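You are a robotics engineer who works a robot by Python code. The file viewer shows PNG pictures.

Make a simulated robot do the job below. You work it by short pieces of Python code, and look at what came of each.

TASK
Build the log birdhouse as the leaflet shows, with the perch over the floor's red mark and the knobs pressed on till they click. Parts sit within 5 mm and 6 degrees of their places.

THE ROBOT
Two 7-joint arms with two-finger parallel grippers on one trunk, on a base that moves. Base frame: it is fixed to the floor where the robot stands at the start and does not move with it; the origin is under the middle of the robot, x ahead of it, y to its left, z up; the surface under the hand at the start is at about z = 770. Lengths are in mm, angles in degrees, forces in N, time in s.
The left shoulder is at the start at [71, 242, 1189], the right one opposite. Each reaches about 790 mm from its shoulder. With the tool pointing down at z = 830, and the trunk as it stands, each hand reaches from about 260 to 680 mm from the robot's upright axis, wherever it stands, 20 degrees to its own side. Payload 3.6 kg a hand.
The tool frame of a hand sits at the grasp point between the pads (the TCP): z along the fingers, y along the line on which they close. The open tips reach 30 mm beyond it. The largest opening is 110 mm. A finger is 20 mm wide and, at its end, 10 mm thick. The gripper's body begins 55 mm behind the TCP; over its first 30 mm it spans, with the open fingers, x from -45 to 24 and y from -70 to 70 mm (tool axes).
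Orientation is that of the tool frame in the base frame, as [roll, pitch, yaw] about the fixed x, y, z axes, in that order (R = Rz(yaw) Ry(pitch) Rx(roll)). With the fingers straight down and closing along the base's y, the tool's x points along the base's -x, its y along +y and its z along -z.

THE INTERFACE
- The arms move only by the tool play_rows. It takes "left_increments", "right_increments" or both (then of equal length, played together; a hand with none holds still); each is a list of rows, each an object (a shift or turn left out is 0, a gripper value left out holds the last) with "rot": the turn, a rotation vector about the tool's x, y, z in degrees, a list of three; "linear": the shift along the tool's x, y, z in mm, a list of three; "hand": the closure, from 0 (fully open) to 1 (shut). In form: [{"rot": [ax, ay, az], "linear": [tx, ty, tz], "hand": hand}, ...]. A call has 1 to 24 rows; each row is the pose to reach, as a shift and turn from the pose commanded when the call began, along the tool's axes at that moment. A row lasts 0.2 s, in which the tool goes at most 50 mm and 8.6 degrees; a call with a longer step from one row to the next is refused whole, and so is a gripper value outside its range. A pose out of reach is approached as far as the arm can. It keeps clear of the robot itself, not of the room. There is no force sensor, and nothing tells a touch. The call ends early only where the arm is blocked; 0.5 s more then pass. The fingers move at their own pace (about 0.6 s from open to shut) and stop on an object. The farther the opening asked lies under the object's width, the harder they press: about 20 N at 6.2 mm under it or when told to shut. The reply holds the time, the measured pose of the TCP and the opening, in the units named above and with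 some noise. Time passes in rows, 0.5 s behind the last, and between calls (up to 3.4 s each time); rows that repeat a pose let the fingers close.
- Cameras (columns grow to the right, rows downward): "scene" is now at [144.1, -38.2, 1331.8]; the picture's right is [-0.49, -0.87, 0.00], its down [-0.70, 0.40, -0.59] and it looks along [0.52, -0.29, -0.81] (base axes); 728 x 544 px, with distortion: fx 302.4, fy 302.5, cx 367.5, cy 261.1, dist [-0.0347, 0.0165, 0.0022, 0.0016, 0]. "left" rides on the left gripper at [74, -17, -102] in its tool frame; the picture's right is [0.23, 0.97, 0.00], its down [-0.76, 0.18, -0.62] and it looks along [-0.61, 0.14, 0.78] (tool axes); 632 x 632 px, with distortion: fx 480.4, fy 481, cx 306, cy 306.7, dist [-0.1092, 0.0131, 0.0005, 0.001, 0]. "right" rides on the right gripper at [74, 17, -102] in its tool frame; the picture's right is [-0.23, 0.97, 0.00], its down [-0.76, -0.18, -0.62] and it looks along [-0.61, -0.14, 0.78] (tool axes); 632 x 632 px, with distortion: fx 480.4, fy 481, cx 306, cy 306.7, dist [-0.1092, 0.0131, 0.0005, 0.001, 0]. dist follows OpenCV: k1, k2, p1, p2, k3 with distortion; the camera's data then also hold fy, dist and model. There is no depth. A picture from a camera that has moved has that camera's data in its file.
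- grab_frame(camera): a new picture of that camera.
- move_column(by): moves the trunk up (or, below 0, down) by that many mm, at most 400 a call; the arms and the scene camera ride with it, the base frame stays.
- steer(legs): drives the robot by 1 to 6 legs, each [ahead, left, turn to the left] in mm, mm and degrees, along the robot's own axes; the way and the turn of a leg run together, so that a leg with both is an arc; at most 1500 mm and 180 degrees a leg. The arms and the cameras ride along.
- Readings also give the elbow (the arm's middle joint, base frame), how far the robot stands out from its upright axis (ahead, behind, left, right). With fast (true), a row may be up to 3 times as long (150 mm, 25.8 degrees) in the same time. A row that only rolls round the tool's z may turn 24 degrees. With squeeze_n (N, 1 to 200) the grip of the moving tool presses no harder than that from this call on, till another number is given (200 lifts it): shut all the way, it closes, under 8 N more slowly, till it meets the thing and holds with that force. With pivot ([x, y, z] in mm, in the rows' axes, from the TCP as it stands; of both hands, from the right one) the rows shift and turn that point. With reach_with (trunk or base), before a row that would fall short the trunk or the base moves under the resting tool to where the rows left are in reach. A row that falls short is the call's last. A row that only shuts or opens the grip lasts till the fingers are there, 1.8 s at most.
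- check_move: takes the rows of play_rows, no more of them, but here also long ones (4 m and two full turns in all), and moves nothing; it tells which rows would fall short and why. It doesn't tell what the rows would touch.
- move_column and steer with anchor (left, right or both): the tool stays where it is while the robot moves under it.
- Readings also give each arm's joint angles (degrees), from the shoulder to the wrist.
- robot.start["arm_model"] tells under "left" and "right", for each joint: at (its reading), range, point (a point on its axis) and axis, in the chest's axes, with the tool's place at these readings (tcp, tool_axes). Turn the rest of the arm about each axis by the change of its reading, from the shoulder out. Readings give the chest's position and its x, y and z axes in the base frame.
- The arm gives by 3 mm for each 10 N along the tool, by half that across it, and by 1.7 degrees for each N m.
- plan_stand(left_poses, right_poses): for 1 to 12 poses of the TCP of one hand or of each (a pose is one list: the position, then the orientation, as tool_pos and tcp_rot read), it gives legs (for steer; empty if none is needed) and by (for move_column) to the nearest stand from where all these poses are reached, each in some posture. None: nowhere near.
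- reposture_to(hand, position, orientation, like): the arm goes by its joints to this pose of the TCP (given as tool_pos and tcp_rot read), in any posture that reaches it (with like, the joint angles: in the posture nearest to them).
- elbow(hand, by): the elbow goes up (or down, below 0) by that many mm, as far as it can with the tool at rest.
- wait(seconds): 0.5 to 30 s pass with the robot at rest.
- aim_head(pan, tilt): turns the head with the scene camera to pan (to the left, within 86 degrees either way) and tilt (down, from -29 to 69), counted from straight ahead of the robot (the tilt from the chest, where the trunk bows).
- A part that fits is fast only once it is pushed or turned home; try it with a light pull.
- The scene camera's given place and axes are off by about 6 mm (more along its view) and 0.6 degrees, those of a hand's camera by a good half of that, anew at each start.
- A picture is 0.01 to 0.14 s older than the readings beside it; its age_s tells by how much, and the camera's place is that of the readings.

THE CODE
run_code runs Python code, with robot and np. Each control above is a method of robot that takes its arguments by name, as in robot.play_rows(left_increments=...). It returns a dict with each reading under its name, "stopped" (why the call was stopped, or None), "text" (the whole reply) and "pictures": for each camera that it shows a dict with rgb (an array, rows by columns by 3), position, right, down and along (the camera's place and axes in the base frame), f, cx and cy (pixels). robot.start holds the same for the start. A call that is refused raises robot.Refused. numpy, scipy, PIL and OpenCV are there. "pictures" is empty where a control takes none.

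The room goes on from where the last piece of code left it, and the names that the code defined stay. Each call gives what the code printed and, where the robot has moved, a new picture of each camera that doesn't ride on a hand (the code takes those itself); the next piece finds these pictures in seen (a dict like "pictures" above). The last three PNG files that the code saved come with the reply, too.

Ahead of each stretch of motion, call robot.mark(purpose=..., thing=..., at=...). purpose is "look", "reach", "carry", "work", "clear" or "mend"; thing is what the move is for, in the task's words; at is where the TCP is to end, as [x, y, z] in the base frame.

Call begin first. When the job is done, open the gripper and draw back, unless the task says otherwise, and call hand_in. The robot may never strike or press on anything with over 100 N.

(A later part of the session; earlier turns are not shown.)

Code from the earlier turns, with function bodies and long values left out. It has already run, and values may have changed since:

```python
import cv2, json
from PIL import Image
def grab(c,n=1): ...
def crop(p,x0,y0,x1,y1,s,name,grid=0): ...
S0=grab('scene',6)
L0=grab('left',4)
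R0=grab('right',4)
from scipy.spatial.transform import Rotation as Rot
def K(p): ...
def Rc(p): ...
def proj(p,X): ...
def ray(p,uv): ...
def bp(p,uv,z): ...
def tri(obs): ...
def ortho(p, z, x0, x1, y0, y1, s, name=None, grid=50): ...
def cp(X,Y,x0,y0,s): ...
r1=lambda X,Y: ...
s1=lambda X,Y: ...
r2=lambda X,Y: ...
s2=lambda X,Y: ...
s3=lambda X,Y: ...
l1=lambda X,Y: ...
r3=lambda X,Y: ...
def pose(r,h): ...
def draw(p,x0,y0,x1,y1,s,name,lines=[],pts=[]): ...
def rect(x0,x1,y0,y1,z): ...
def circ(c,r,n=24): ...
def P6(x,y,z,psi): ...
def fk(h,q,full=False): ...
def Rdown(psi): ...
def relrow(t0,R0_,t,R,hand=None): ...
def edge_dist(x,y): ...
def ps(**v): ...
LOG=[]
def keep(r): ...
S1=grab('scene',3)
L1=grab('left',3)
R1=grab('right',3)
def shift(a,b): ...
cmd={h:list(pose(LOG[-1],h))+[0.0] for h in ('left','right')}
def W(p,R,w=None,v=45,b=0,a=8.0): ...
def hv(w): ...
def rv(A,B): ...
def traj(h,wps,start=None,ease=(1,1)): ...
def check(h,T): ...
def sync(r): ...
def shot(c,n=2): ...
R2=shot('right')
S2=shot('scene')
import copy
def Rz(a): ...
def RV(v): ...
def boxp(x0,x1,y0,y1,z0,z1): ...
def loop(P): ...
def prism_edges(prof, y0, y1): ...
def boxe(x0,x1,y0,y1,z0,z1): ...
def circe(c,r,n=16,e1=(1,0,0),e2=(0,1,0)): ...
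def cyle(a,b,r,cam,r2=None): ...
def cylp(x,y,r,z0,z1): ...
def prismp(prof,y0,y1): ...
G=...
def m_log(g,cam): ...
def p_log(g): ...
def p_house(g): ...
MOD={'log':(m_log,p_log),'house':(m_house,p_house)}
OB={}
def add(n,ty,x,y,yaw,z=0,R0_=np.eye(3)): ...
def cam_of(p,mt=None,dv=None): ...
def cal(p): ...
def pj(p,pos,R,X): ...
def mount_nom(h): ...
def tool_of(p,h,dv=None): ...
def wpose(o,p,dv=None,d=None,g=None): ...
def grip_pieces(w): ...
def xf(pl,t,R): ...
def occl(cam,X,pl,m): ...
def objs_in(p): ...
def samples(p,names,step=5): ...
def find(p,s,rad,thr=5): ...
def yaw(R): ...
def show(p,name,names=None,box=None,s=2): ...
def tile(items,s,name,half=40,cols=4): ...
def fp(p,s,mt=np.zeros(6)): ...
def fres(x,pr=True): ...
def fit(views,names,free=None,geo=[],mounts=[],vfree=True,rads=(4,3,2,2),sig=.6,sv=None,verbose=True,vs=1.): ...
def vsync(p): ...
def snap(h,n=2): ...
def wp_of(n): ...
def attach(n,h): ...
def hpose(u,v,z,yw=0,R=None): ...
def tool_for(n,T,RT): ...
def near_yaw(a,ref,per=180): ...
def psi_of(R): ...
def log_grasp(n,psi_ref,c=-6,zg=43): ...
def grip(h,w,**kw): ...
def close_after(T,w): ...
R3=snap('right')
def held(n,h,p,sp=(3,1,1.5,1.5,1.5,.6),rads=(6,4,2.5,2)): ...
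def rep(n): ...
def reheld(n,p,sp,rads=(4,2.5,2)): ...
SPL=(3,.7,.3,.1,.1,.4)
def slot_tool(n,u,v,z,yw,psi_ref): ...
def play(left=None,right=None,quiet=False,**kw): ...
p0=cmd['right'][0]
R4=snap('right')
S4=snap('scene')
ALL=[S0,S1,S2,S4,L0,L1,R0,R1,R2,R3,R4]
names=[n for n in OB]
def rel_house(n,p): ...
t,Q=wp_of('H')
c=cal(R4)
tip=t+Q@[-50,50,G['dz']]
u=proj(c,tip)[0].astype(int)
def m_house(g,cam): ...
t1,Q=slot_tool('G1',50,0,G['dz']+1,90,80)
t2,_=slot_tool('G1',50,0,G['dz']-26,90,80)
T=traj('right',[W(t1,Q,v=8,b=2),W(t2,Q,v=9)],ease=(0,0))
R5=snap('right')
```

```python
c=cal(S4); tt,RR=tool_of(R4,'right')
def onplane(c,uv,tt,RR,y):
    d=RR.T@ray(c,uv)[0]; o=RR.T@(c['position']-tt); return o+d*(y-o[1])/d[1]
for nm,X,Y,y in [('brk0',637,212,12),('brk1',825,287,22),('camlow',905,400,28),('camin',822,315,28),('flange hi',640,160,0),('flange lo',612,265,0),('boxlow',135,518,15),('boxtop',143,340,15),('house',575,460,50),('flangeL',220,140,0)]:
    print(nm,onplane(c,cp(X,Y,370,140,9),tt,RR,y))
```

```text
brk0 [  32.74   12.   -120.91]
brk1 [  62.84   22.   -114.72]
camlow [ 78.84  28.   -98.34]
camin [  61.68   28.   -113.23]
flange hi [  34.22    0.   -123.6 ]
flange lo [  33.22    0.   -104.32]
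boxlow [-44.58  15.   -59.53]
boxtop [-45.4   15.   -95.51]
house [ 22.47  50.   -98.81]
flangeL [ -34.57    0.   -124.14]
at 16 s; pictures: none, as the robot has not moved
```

```python
def hand_boxes(w,h):
    s=-1 if h=='left' else 1; w=w/2
    a=np.arange(12)*np.pi/6; fl=lambda r,z0,z1:np.r_[np.c_[np.cos(a),np.sin(a),0*a,r+0*a],[[0,0,-1,-z0],[0,0,1,z1]]]
    yy=lambda a,b:(min(s*a,s*b),max(s*a,s*b))
    return {'f1':boxp(-10,10,w,w+10,10,30),'f2':boxp(-10,10,-w-10,-w,10,30),'f3':boxp(-10.5,10.5,w,w+14,-45,12),'f4':boxp(-10.5,10.5,-w-14,-w,-45,12),'f5':boxp(-13,13,w-1,w+15,-75,-42),'f6':boxp(-13,13,-w-15,-w+1,-75,-42),
     'body':boxp(-24,24,-58,58,-100,-55),'box':boxp(-45,0,-17,17,-96,-58),'flange':fl(36,-135,-99),'wrist':fl(50,-240,-135),'brk':boxp(30,66,*yy(0,24),-135,-114),'cam':boxp(56,100,*yy(0,38),-135,-90)}
EXTRA={}
def cloud(o,step=4):
    E=MOD[o['ty']][0](G,np.array([0,0,1000.])+[500,0,0]); P=[]
    for a,b in E: P.append(np.linspace(a,b,int(np.linalg.norm(b-a)/step)+2))
    if o['ty']=='house':
        for sx in(1,-1):
            for sy in(1,-1):
                for z in np.r_[np.arange(15,G['dz'],4),G['dz']]: P.append(circ([50*sx,50*sy,z],4,8))
    if o['ty']=='log':
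        for y in(-8,0,8):
            for z in(15,30): P.append(np.linspace([-40,y,z],[40,y,z],20))
    return np.concatenate(P)
def clearance(h,T,skip=(),heldskip=('H',),sub=4,top=4):
    Wd={n:cloud(o)@o['R'].T+o['t']+[0,0,G['zt']] for n,o in OB.items() if not o['frame'] and n not in skip}; Wd.update(EXTRA)
    hd=[n for n,o in OB.items() if o['frame']==h]; out={}; prev=cmd[h]
    for i,cur in enumerate(T):
        for f in np.arange(1,sub+1)/sub:
            p=prev[0]+(cur[0]-prev[0])*f; R=prev[1]@Rot.from_rotvec(rv(prev[1],cur[1])*f).as_matrix(); w=110*(1-(prev[2]+(cur[2]-prev[2])*f))
            if hd: w=max(w,LOG[-1][h+'_grip_width'])
            B=hand_boxes(w,h)
            for n in hd:
                for j,pl in enumerate(MOD[OB[n]['ty']][1](G)): B['*'+n+str(j)]=xf(pl,OB[n]['t'],OB[n]['R'])
            for n,P_ in Wd.items():
                X=(P_-p)@R; X=X[np.linalg.norm(X,axis=1)<270]
                if not len(X): continue
                for k,pl in B.items():
                    if k[0]=='*' and n in heldskip: continue
                    d=(X@pl[:,:3].T-pl[:,3]).max(1).min()
                    if d<out.get(n,(99,))[0]: out[n]=(round(float(d),1),k,i)
            cs=np.array([[x,y,z] for x,y,z in [(a,b*(w/2+c),30) for a in(-10,10) for b in(1,-1) for c in(0,10)]+[(a,b,c) for a in(-24,24) for b in(-70,70) for c in(-55,-100)]+[(100,b,-100) for b in(-38,38)]])
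            d=(cs@R.T+p)[:,2].min()-G['zt']
            if d<out.get('table',(999,))[0]: out['table']=(round(float(d),1),'',i)
        prev=cur
    return sorted(out.items(),key=lambda kv:kv[1][0])[:top]
def place_done(n,u,v,z,yw):
    t,R=hpose(u,v,z,yw); OB[n]=dict(ty=OB[n]['ty'],t=t-[0,0,G['zt']],R=R,mode='table',frame=None,built=True)
vsync(R5)
t,Q=slot_tool('G1',50,0,G['pz']+3,90,80)
T=traj('right',[W(t+[0,0,22],Q,v=32),W(t,Q,v=12)],ease=(1,0)); print(len(T),clearance('right',T))
r=play(right=T)
R6=snap('right'); fit([R6],['H'],free=[],rads=(4,3,2),verbose=2); print(rel_house('G1',R6))
show(R6,'a.png',['H','G1'],box=(0,0,632,440),s=2.3)
```

```text
6 [('H', (3.8, 'flange', 5)), ('table', (28.3, '', 5)), ('B2', (87.0, '*G11', 1))]
17.4 right [ 601.26 -325.18  837.6 ] err [-1.77 -1.31  1.41] [-0.22 -0.01  0.25] grip 15.4 q [64.6, 6.4, -59.7, 58.4, 85.6, -111.3, -10.0]
n 132 med|r| 0.37 in 0.71
right 17.4 [ 1.09  0.64 -0.37  0.04  0.02 -0.02] [0.16 0.12 0.24 0.05 0.06 0.06]
(array([49.44, -0.87, 15.26]), array([-0.03,  0.18, 90.23]))
at 17 s; pictures: scene, a.png
```

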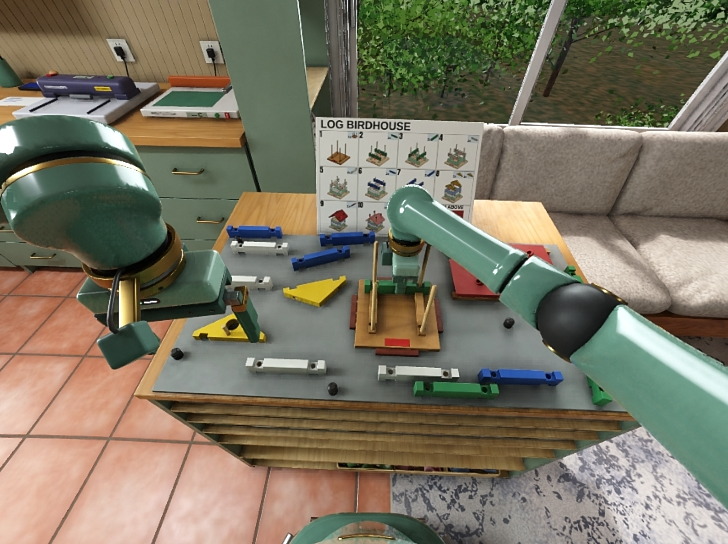

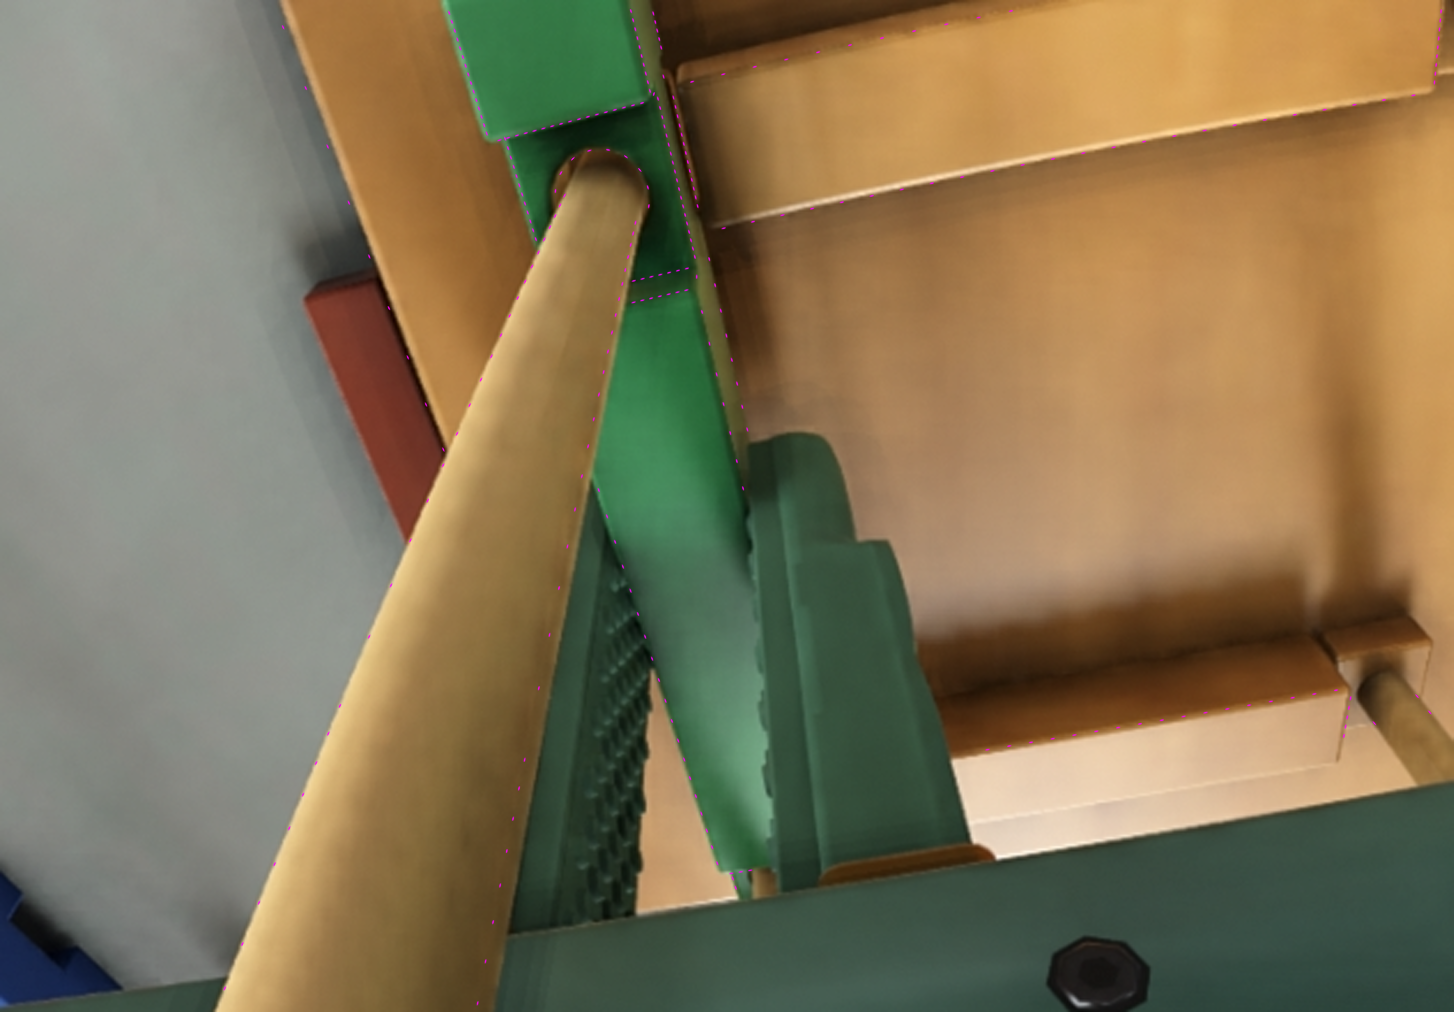

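```python
def release(h,n,slot,up_to,w=32,thing='log',v=45):
    p0,Q=cmd[h][0].copy(),cmd[h][1]; top=np.array([p0[0],p0[1],up_to])
    robot.mark(purpose='clear',thing=thing,at=top.round().tolist())
    place_done(n,*slot)
    T=grip(h,w)+traj(h,[W(top,Q,v=v)],start=(p0,Q,hv(w)),ease=(1,0))
    return play(**{h:T})
vsync(R6); cmd['right'][0]=cmd['right'][0]+wp_of('H')[1]@[.5,.8,0]*0
r=release('right','G1',(50,0,G['pz'],90),935,thing='green log')
Ry=lambda a:RV([0,a,0])
def log_grasp(n,psi_ref,c=-6,zg=13,tilt=0):
    t,R=wp_of(n); Q=Rdown(near_yaw(yaw(R),psi_ref)); Q2=Q@Ry(tilt); return t+[0,0,zg]-Q[:,0]*c-30*Q2[:,2],Q2
p,Q=log_grasp('G2',80,c=-23,tilt=7); p0=cmd['right'][0]; ex=wp_of('H')[1][:,0]
T=traj('right',[W(p0-ex*135+[0,0,25],cmd['right'][1],b=60),W(p+[0,0,55],Q,w=32)]); print(len(T),p,check('right',T),clearance('right',T))
for p_,_,_ in T: print(p_,end='')
```

```text
18.9 right [ 603.18 -325.65  935.24] err [ 0.83 -1.17  0.24] [-0.17 -0.21 -0.03] grip 32.3 q [72.3, 9.1, -58.1, 67.5, 101.7, -128.4, 4.6]
8 [ 371.14 -397.2   820.61] every row is in reach [('H', (10.9, 'f4', 4)), ('G2', (33.0, 'f1', 7)), ('W1', (34.0, 'f2', 7)), ('B1', (40.9, 'f1', 7))]
[ 582.59 -320.84  938.72][ 543.05 -313.54  946.17][ 503.02 -308.23  951.84][ 463.65 -315.48  946.31][ 433.23 -335.88  928.83][ 408.39 -360.41  907.55][ 383.56 -384.94  886.26][ 371.14 -397.2   875.61]
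at 19 s; pictures: scene
```

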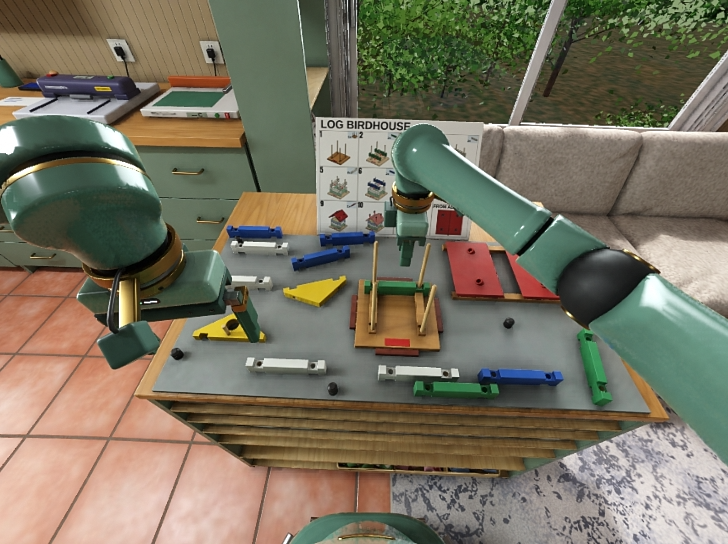

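```python
T=traj('right',[W(p0-ex*170+[0,0,25],cmd['right'][1],b=45),W(p+[0,0,55],Q,w=32)]); print(len(T),clearance('right',T))
robot.mark(purpose='reach',thing='green log',at=p.round().tolist())
r=play(right=T)
R7=snap('right'); fit([R7],['G2','W1','B1','H'],free=[],rads=(6,4,2.5,2),verbose=2); fit([R7,R0,R1,R2],['G2','W1','B1','H'],free=['G2','W1','B1'],rads=(2,2),verbose=2)
show(R7,'a.png',box=(0,0,632,440),s=2.3)
vsync(R7); p,Q=log_grasp('G2',80,c=-23,tilt=7)
T=traj('right',[W(p+[0,0,32],Q,v=25,b=5),W(p,Q,v=18)]); print(len(T),p-cmd['right'][0],clearance('right',T))
```

```text
8 [('H', (24.7, 'f4', 3)), ('G2', (33.0, 'f1', 7)), ('W1', (34.0, 'f2', 7)), ('B1', (40.9, 'f1', 7))]
21.2 right [ 371.66 -396.54  875.38] err [ 0.53  0.67 -0.23] [-0.1  -0.09  0.03] grip 32.3 q [56.4, 42.2, -71.8, 126.2, 106.0, -131.1, 36.3]
n 488 med|r| 0.41 in 0.68
right 21.2 [ 0.74 -0.59  0.76  0.01 -0.14  0.08] [0.19 0.22 0.21 0.07 0.06 0.04]
n 1964 med|r| 0.22 in 0.86
right 21.2 [ 0.82 -0.29  0.77  0.02 -0.1   0.05] [0.26 0.27 0.24 0.07 0.06 0.05]
right 0.0 [ 0.17 -0.15  0.47  0.06 -0.01 -0.03] [0.43 0.43 0.38 0.05 0.05 0.04]
right 5.8 [-0.51  0.1   0.06  0.07  0.05 -0.04] [0.44 0.44 0.39 0.06 0.05 0.04]
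right 9.1 [-0.1   0.12  0.09 -0.01 -0.   -0.03] [0.31 0.26 0.33 0.07 0.07 0.06]
4 [ -1.52  -0.11 -55.6 ] [('W1', (3.4, 'f4', 3)), ('G2', (8.0, 'f4', 3)), ('table', (11.8, '', 3)), ('B1', (16.3, 'f2', 3))]
at 21 s; pictures: scene, a.png
```

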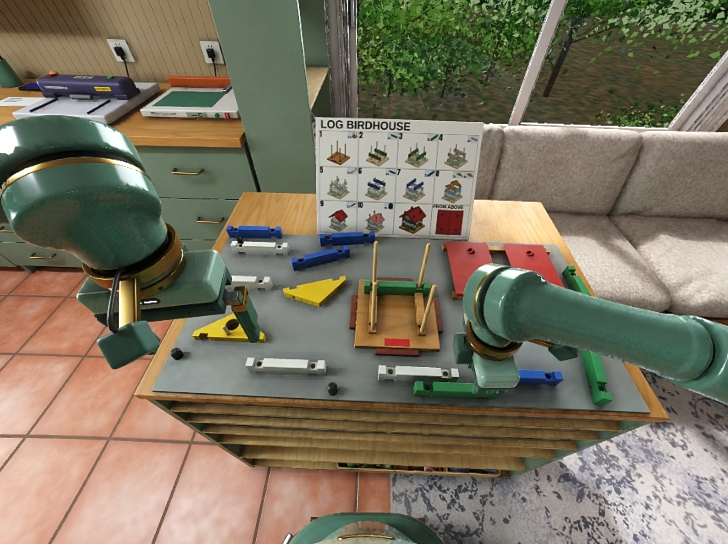

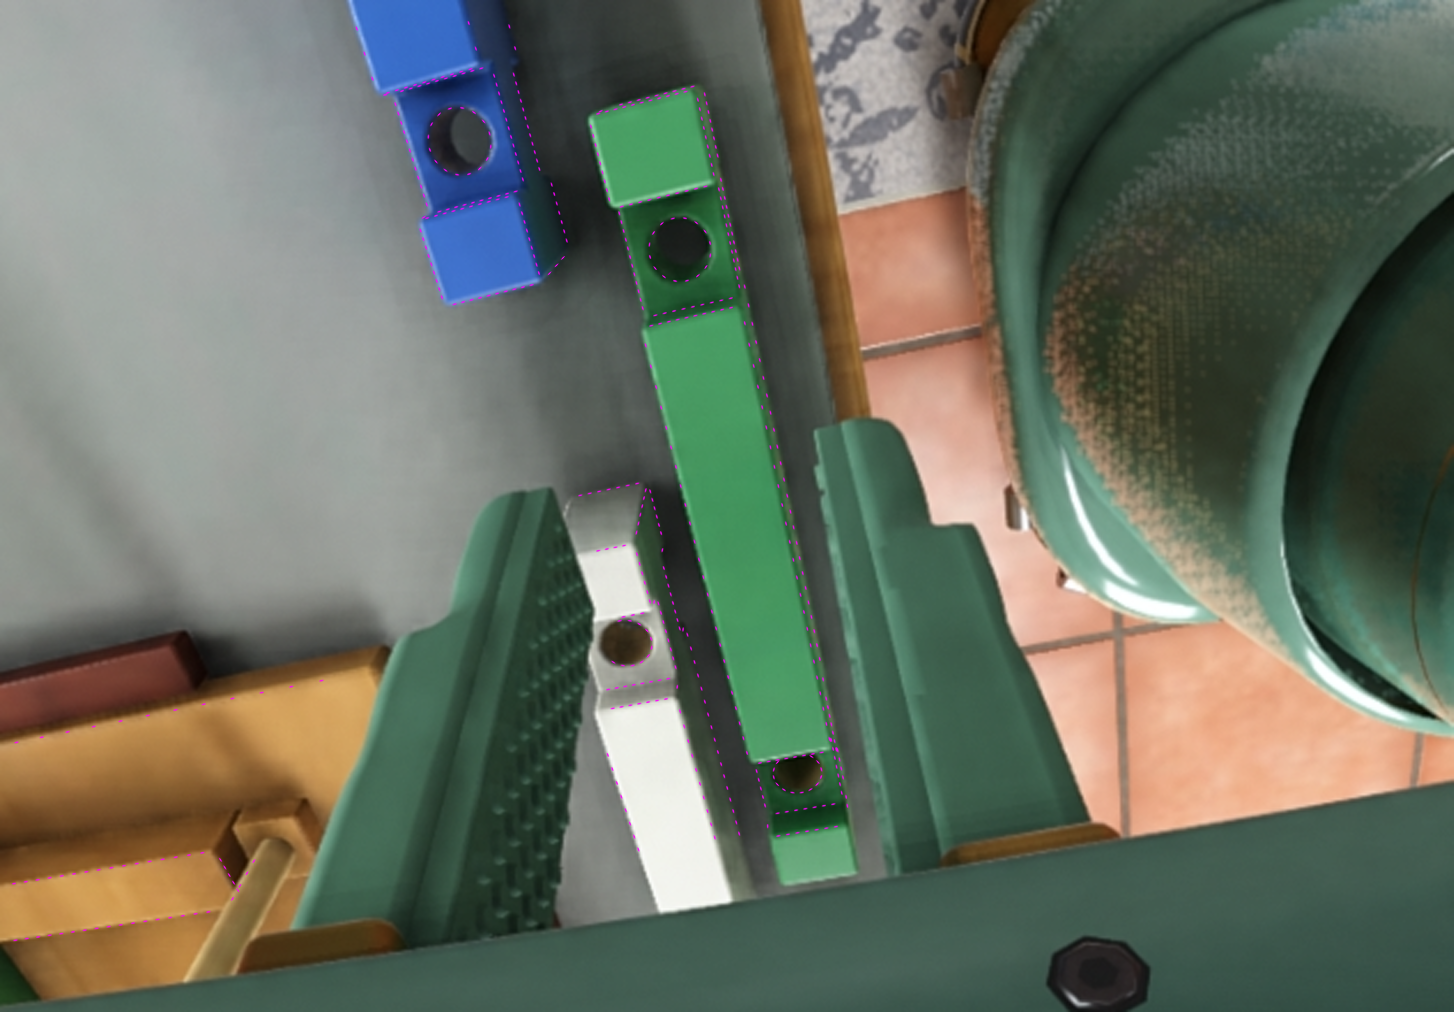

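```python
S7=snap('scene',3)
a=show(R7,None,['H','G1'],box=(0,250,220,440),s=4); Image.fromarray(a).save('a.png')
d=np.abs(S7['rgb'].astype(int)-S2['rgb'].astype(int)).astype(np.uint8)
Image.fromarray(np.hstack([cv2.resize(x[230:370,335:460],None,fx=4,fy=4,interpolation=cv2.INTER_CUBIC) for x in (S2['rgb'],S7['rgb'],np.clip(d*3.,0,255).astype(np.uint8))])).save('b.png')
for p in (S1,S2,S4,S7):
    Hs=copy.deepcopy(OB['H']); q=dict(p); q['objs']=dict(p['objs'],H=Hs); fit([q],['H','W2','W3','B2','B3','B4','G3','W1','W4'],free=['H'],rads=(2,1.6),verbose=0); print(Hs['t'],yaw(Hs['R']),Hs['sd'])
```

```text
[ 555.19 -308.61    0.  ] -10.33370288041304 [0.93 0.71 0.57]
[ 555.15 -308.63    0.  ] -10.365954661175477 [0.93 0.72 0.58]
[ 555.11 -308.61    0.  ] -10.331679656160972 [0.94 0.72 0.58]
[ 555.   -309.45    0.  ] -10.572488164234857 [0.94 0.73 0.57]
at 21 s; pictures: a.png, b.png
```

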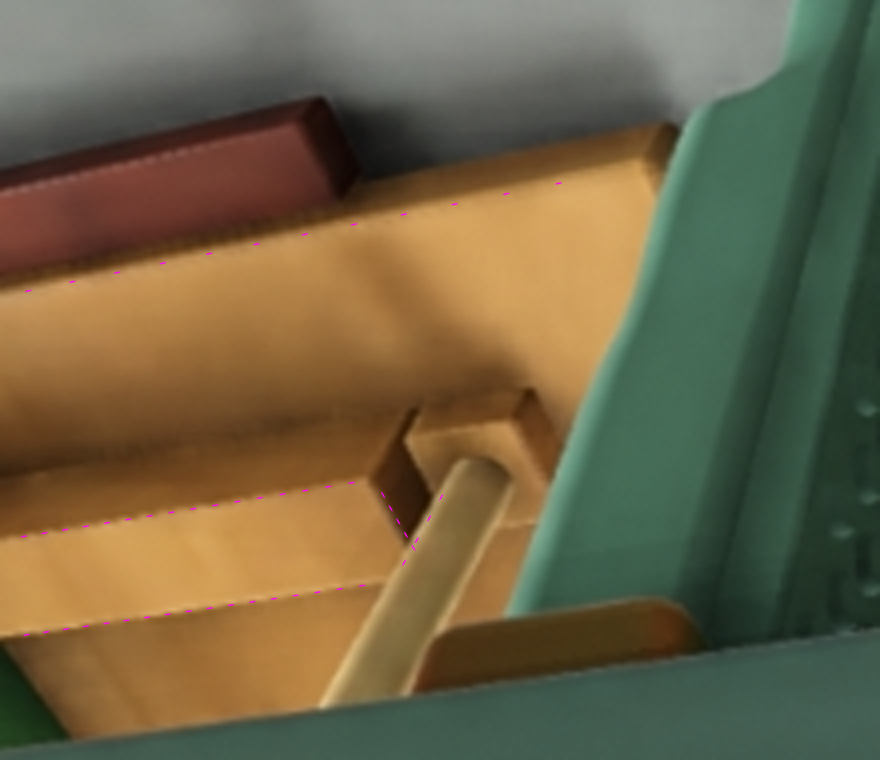

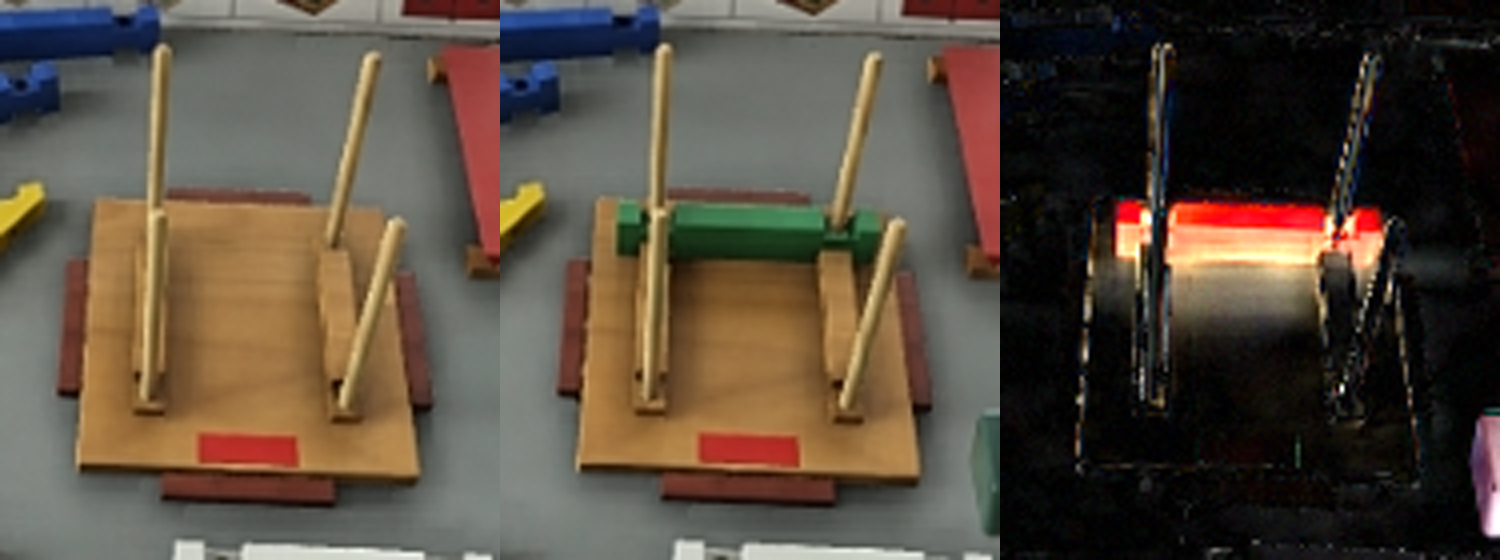

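```python
def newH(t=None):
    OB['H']=copy.deepcopy(OB['H']); OB['H']['sp']=[1,1,.4]
    if t is not None: OB['H']['t']=OB['H']['t']+t
def rebuild():
    for n,o in OB.items():
        if 'slot' in o: place_done(n,*o['slot'])
def place_done(n,u,v,z,yw,R=None):
    t,Q=hpose(u,v,z,yw,R); OB[n]=dict(ty=OB[n]['ty'],t=t-[0,0,G['zt']],R=Q,mode='table',frame=None,built=True,slot=(u,v,z,yw,R))
place_done('G1',50,0,G['pz'],90)
newH(np.array([-.15,-.8,0])); rebuild()
r=play(right=close_after(T,6))
R8=snap('right'); fit([R8],['B1','W1','H'],free=[],rads=(4,2.5,2),verbose=2); held('G2','right',R8,SPL)
t,Q=slot_tool('G2',-50,0,G['dz']+14,90,80); p0=cmd['right'][0]
T=traj('right',[W([p0[0],p0[1],930],cmd['right'][1],v=40,b=50),W([t[0]-60,t[1]-40,t[2]+18],Q,b=50),W(t,Q,v=25)]); print(len(T),t,check('right',T),clearance('right',T,heldskip=()))
show(R8,'a.png',box=(0,0,632,440),s=2.3)
```

```text
23.5 right [ 370.47 -396.37  820.18] err [-0.64  0.51 -0.43] [-0.13  0.25 -0.45] grip 15.3 q [47.1, 40.3, -70.1, 120.5, 93.2, -125.6, 28.0]
n 149 med|r| 0.39 in 0.68
right 23.5 [ 0.29 -0.21  1.   -0.   -0.04 -0.  ] [0.17 0.17 0.28 0.07 0.07 0.07]
n 171 med|r| 0.31 in 0.88
G2 in hand [-24.2    0.01  40.45] [179.77   7.11 179.8 ] sd [0.08 0.11 0.24 0.09 0.09 0.1 ]
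10 [ 502.31 -318.98 1000.77] every row is in reach [('W1', (4.0, 'f4', 0)), ('B1', (13.5, '*G23', 1)), ('H', (14.0, '*G20', 9)), ('table', (16.8, '', 0))]
at 24 s; pictures: scene, a.png
```

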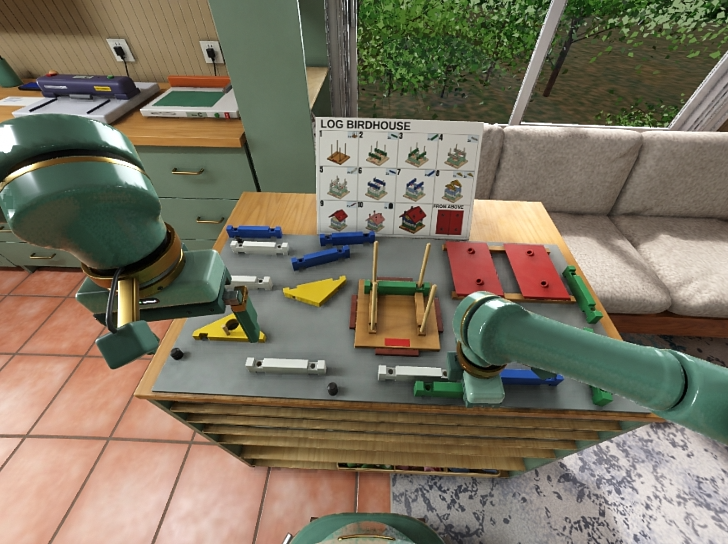

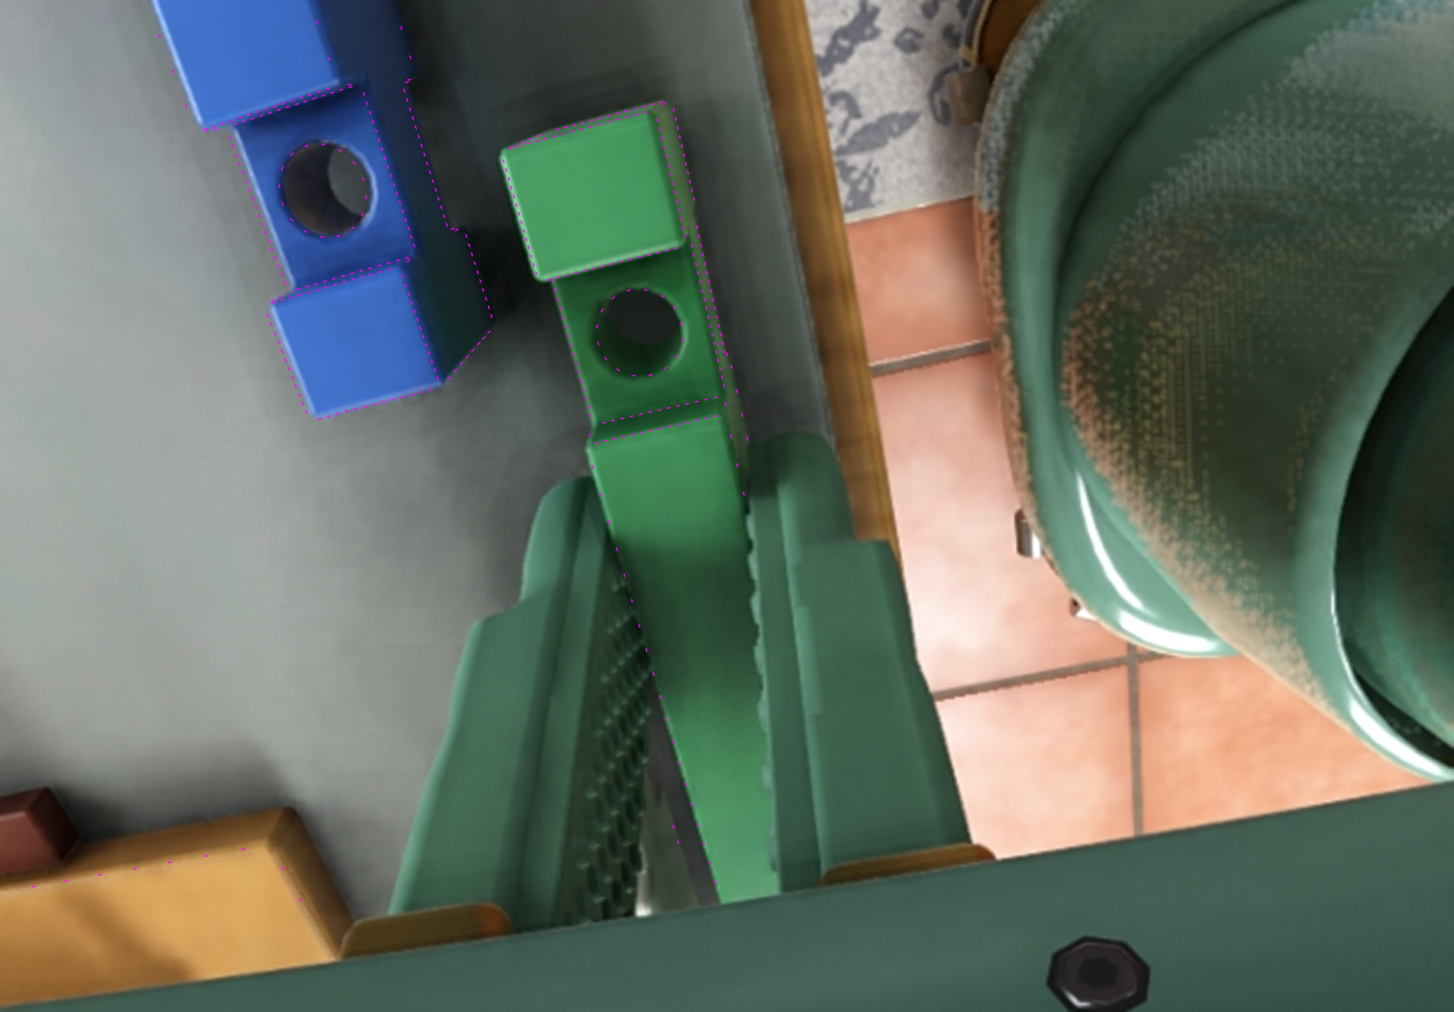

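```python
def hover(h,n,sp=(1,.5,.4,.15,.3,.4),name='a.png',others=None,box=(0,0,632,440),rads=(5,3,2,2)):
    p=snap(h); 
    oth=[k for k,o in OB.items() if not o['frame'] and not o.get('built') and k!='H'] if others is None else others
    fit([p],['H']+oth,free=[],rads=rads[:2],verbose=0)
    newH(); p['objs']=dict(OB); fit([p],['H']+oth,free=['H'],rads=rads[2:],verbose=2); rebuild()
    if n:
        o=OB[n]; o['t0']=o['t'].copy(); o['R0']=o['R'].copy(); o['sp']=list(sp); p['objs']=dict(OB); fit([p],[n],vfree=False,rads=(3,2,2)); rep(n); print('rel',*rel_house(n,p))
    p['objs']=dict(OB); print('H',OB['H']['t'],round(yaw(OB['H']['R']),2)); vsync(p)
    if name: show(p,name,box=box,s=2.3)
    return p
robot.mark(purpose='carry',thing='green log',at=slot_tool('G2',-50,0,G['pz']+3,90,80)[0].round().tolist())
r=play(right=T)
R9=hover('right','G2')
t,Q=slot_tool('G2',-50,0,G['pz']+4,90,80); print(clearance('right',[(t,Q,cmd['right'][2])],sub=12))
```

```text
25.9 right [ 503.01 -319.2   998.02] err [ 0.7  -0.21 -2.76] [ 0.24 -0.05  0.36] grip 15.3 q [85.1, 21.3, -75.3, 98.1, 130.1, -137.0, 37.4]
n 529 med|r| 0.23 in 0.86
right 25.9 [-1.35 -0.86  1.15 -0.03 -0.   -0.05] [0.31 0.29 0.24 0.05 0.05 0.03]
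n 172 med|r| 0.22 in 0.87
G2 in hand [-24.09   0.21  40.25] [179.81   6.97 179.74] sd [0.09 0.11 0.28 0.12 0.16 0.11]
rel [-50.47  -1.51 178.46] [ 0.03 -0.08 90.39]
H [ 554.69 -308.99    0.  ] -10.48
[('H', (3.0, 'flange', 0)), ('table', (27.0, '', 0)), ('W1', (58.9, 'f3', 0)), ('G1', (61.3, 'body', 0))]
at 26 s; pictures: scene, a.png
```

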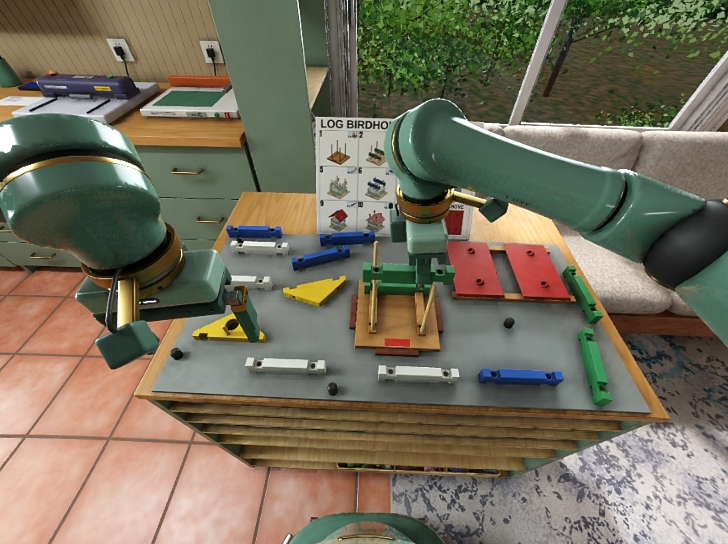

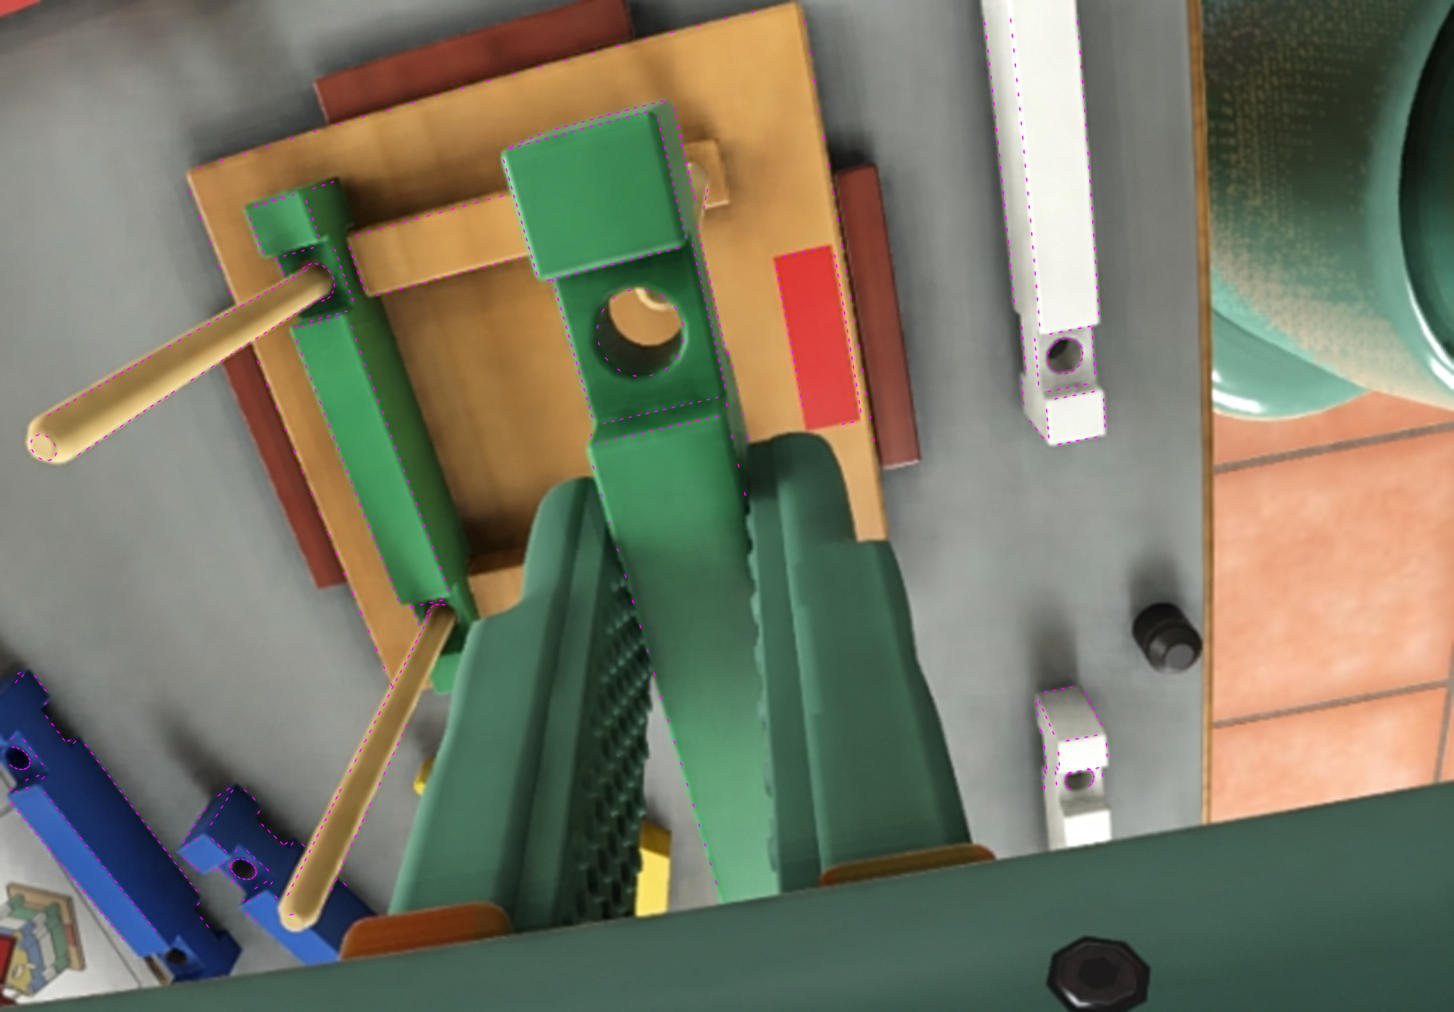

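```python
def thread(h,n,slot,psi,gap=3,name='a.png'):
    u,v,z,yw=slot
    t1,Q=slot_tool(n,u,v,G['dz']+1,yw,psi); t2,_=slot_tool(n,u,v,G['dz']-26,yw,psi)
    play(**{h:traj(h,[W(t1,Q,v=9,b=2),W(t2,Q,v=10)],ease=(0,0))})
    o=OB[n]; t_,R_=o['t'].copy(),o['R'].copy()
    p=hover(h,n,sp=(1,.7,1.5,.3,1.5,.5),name=name)
    mv=np.linalg.norm(o['t']-t_); an=np.degrees(np.linalg.norm(rv(R_,o['R']))); o['t'],o['R']=t_,R_
    d=rel_house(n,p)[0]-[u,v,G['dz']-26]; print('moved in hand',round(mv,2),round(an,2),'offset',d)
    if mv>2.5 or an>2 or np.linalg.norm(d[:2])>2 or abs(d[2])>4: raise RuntimeError('check threading')
    t,Q=slot_tool(n,u,v,z+gap,yw,psi)
    T=traj(h,[W(t+[0,0,20],Q,v=34),W(t,Q,v=12)],ease=(1,0)); print(clearance(h,T,top=2))
    play(**{h:T}); return p
R10=thread('right','G2',(-50,0,G['pz'],90),80,gap=5)
R11=snap('right'); Image.fromarray(R11['rgb']).save('b.png')
```

```text
27.4 right [ 501.27 -318.27  959.51] err [-1.03  0.37 -1.  ] [-0.16 -0.09 -0.11] grip 15.3 q [79.5, 20.8, -75.2, 97.5, 122.5, -134.4, 35.1]
n 415 med|r| 0.24 in 0.85
right 27.4 [-0.06 -0.17  1.28  0.04 -0.04 -0.04] [0.27 0.27 0.24 0.05 0.04 0.04]
n 166 med|r| 0.18 in 0.91
G2 in hand [-24.03   0.26  39.93] [179.89   7.   179.73] sd [0.1  0.13 0.42 0.17 0.21 0.11]
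rel [-50.75   0.   140.44] [-0.07  0.06 89.79]
H [ 554.55 -308.91    0.  ] -10.41
moved in hand 0.33 0.09 offset [-0.7   0.03  0.31]
[('H', (3.1, 'flange', 5)), ('table', (28.0, '', 5))]
29.1 right [ 501.36 -317.98  836.89] err [-0.81  0.66 -0.02] [ 0.17 -0.01  0.16] grip 15.3 q [60.6, 17.2, -70.4, 88.7, 96.2, -125.0, 19.1]
at 29 s; pictures: scene, a.png, b.png
```

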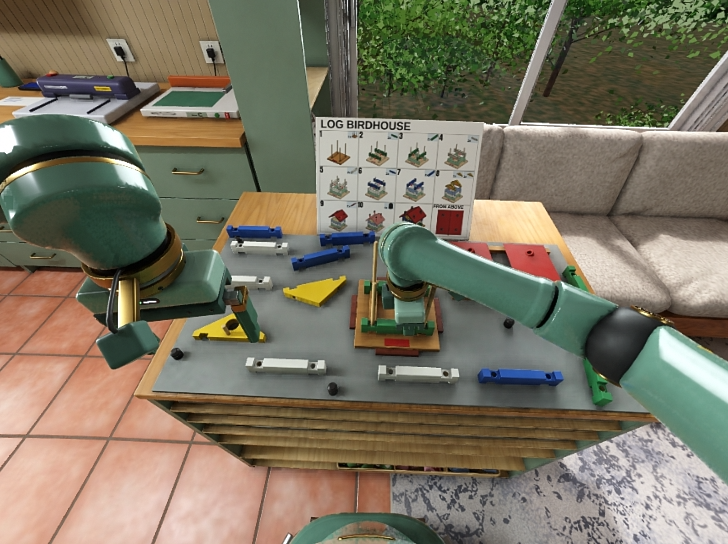

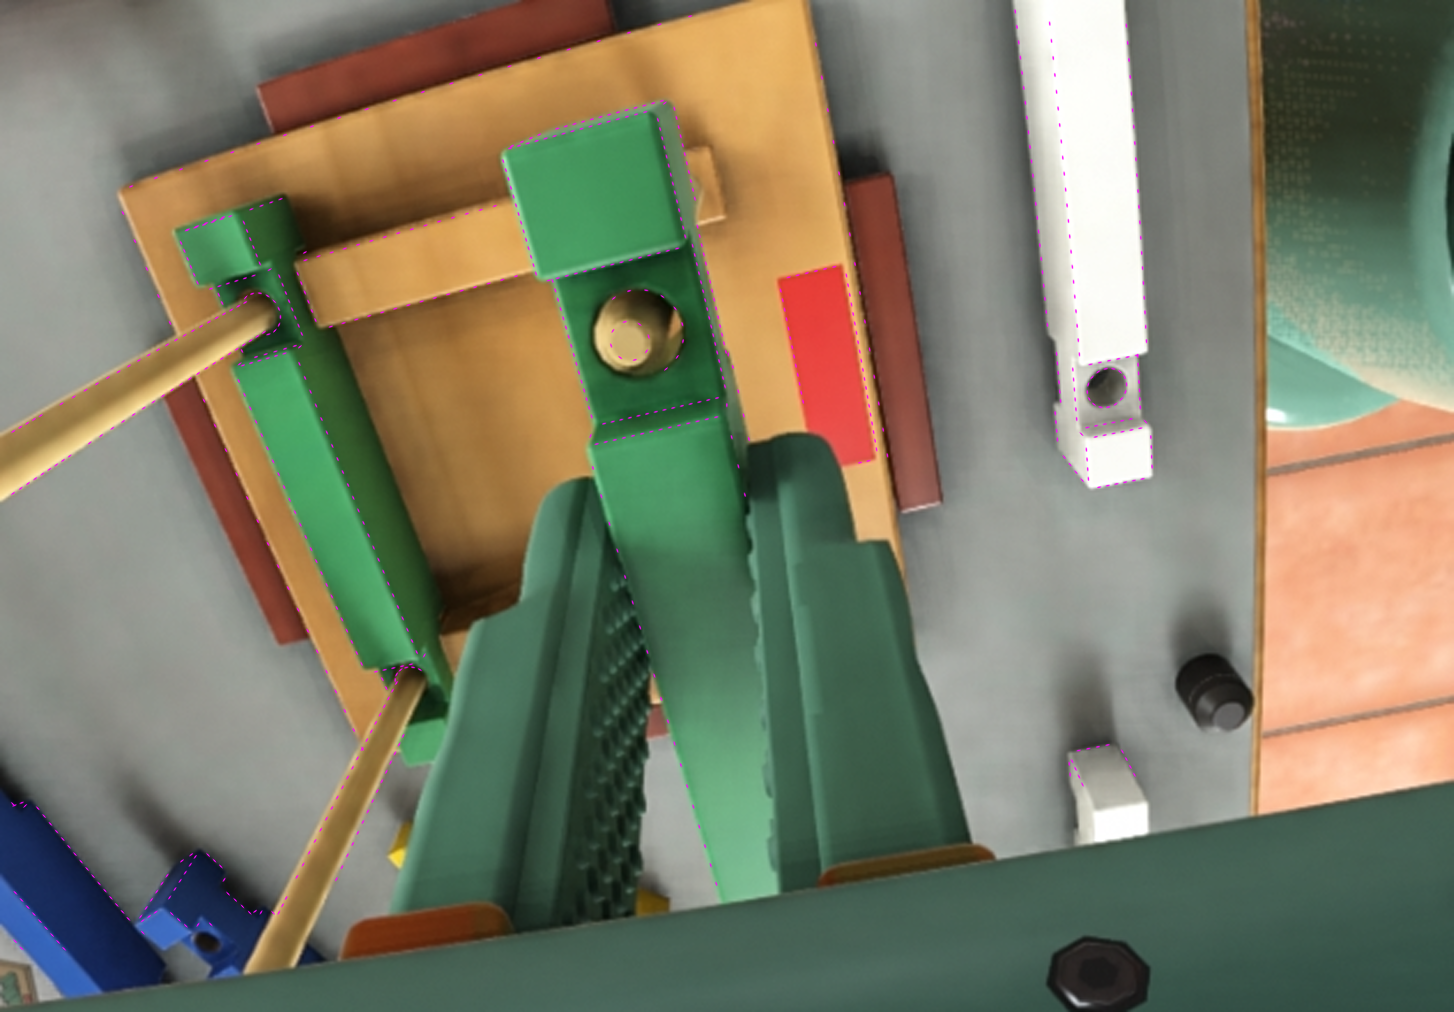

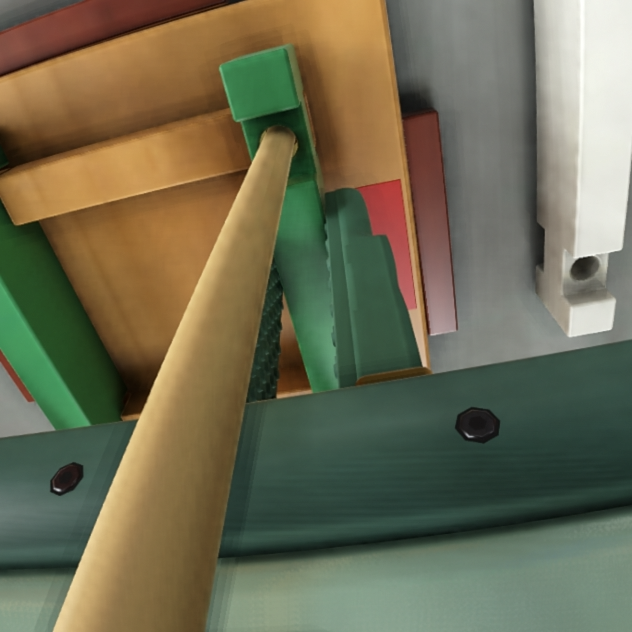

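```python
def release(h,n,slot,up_to,w=32,thing='log',v=45):
    p0,Q=cmd[h][0].copy(),cmd[h][1]; top=np.array([p0[0],p0[1],up_to])
    robot.mark(purpose='clear',thing=thing,at=top.round().tolist())
    place_done(n,*slot)
    T=grip(h,w)+traj(h,[W(top,Q,v=v)],start=(p0,Q,hv(w)),ease=(1,0))
    return play(**{h:T})
def pre(h,n,neigh,name='a.png',rads=(6,4,2.5)):
    p=snap(h); OB[n]=copy.deepcopy(OB[n]); OB[n]['sp']=[2,2,1]; p['objs']=dict(OB)
    fit([p],[n]+neigh,free=[],rads=rads,verbose=0,vs=1.5); t_=OB[n]['t'].copy()
    fit([p],[n]+neigh,free=[n],rads=(3,2,2),verbose=2,vs=1.5); print(n,OB[n]['t'],round(yaw(OB[n]['R']),2),'moved',OB[n]['t']-t_); vsync(p)
    if name: show(p,name,box=(0,0,632,440),s=2.3)
    return p
r=release('right','G2',(-50,0,G['pz'],90),940,thing='green log')
p,Q=log_grasp('G3',-20); p0=cmd['right'][0]; Q0=cmd['right'][1]; ex=wp_of('H')[1][:,0]
T=traj('right',[W(p0-ex*60+[0,0,20],Q0,b=40,v=40),W(p+[0,0,55],Q,w=34)]); print(len(T),p,check('right',T),clearance('right',T))
```

```text
31.1 right [ 501.59 -315.    939.89] err [-0.59  3.64 -0.11] [0.15 0.17 0.2 ] grip 31.9 q [74.7, 19.4, -72.9, 95.9, 118.4, -135.4, 33.5]
15 [ 377.84 -654.81  820.84] every row is in reach [('H', (7.8, 'f2', 1)), ('G3', (37.8, 'f2', 14)), ('B1', (38.7, 'f1', 14)), ('table', (68.0, '', 14))]
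at 31 s; pictures: scene
```

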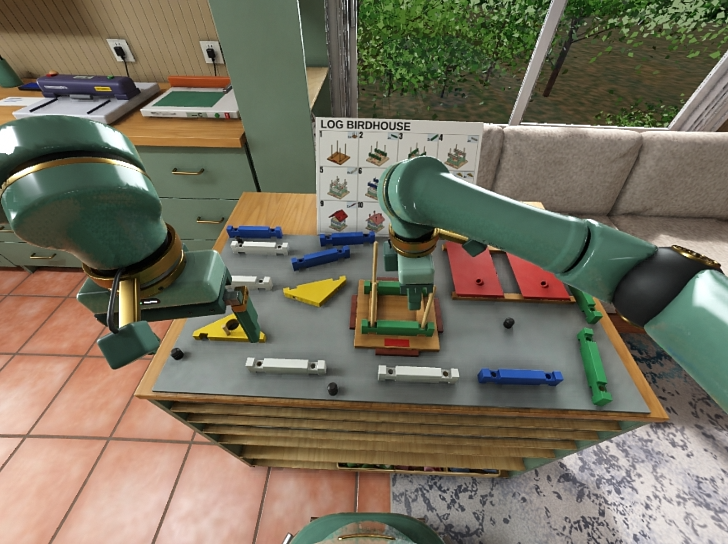

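```python
T=traj('right',[W(p0-ex*75+[0,0,30],Q0@RV([0,0,10]),b=35,v=40),W(p+[0,0,55],Q,w=34)]); print(len(T),clearance('right',T))
robot.mark(purpose='reach',thing='green log',at=p.round().tolist())
r=play(right=T)
R12=pre('right','G3',['B1'])
p,Q=log_grasp('G3',-20); T=traj('right',[W(p+[0,0,28],Q,v=28,b=5),W(p,Q,v=20)]); print(len(T),p-cmd['right'][0],clearance('right',T))
```

```text
15 [('H', (10.1, 'f2', 1)), ('G3', (37.8, 'f2', 14)), ('B1', (38.7, 'f1', 14)), ('table', (68.0, '', 14))]
35.1 right [ 377.61 -654.22  875.95] err [-0.23  0.59  0.11] [-0.03 -0.11 -0.03] grip 33.2 q [59.2, 79.1, -71.9, 107.9, 103.2, -86.9, 69.0]
n 253 med|r| 0.26 in 0.77
right 35.1 [ 0.49  1.38  0.13  0.02 -0.01  0.01] [0.32 0.36 0.37 0.1  0.11 0.12]
G3 [ 383.37 -657.06    0.  ] -22.78 moved [-0.    0.09  0.  ]
4 [ -0.29  -1.94 -55.24] [('G3', (9.0, 'f4', 3)), ('table', (13.0, '', 3)), ('B1', (37.4, 'f3', 1)), ('G4', (70.8, 'box', 3))]
at 35 s; pictures: scene, a.png
```

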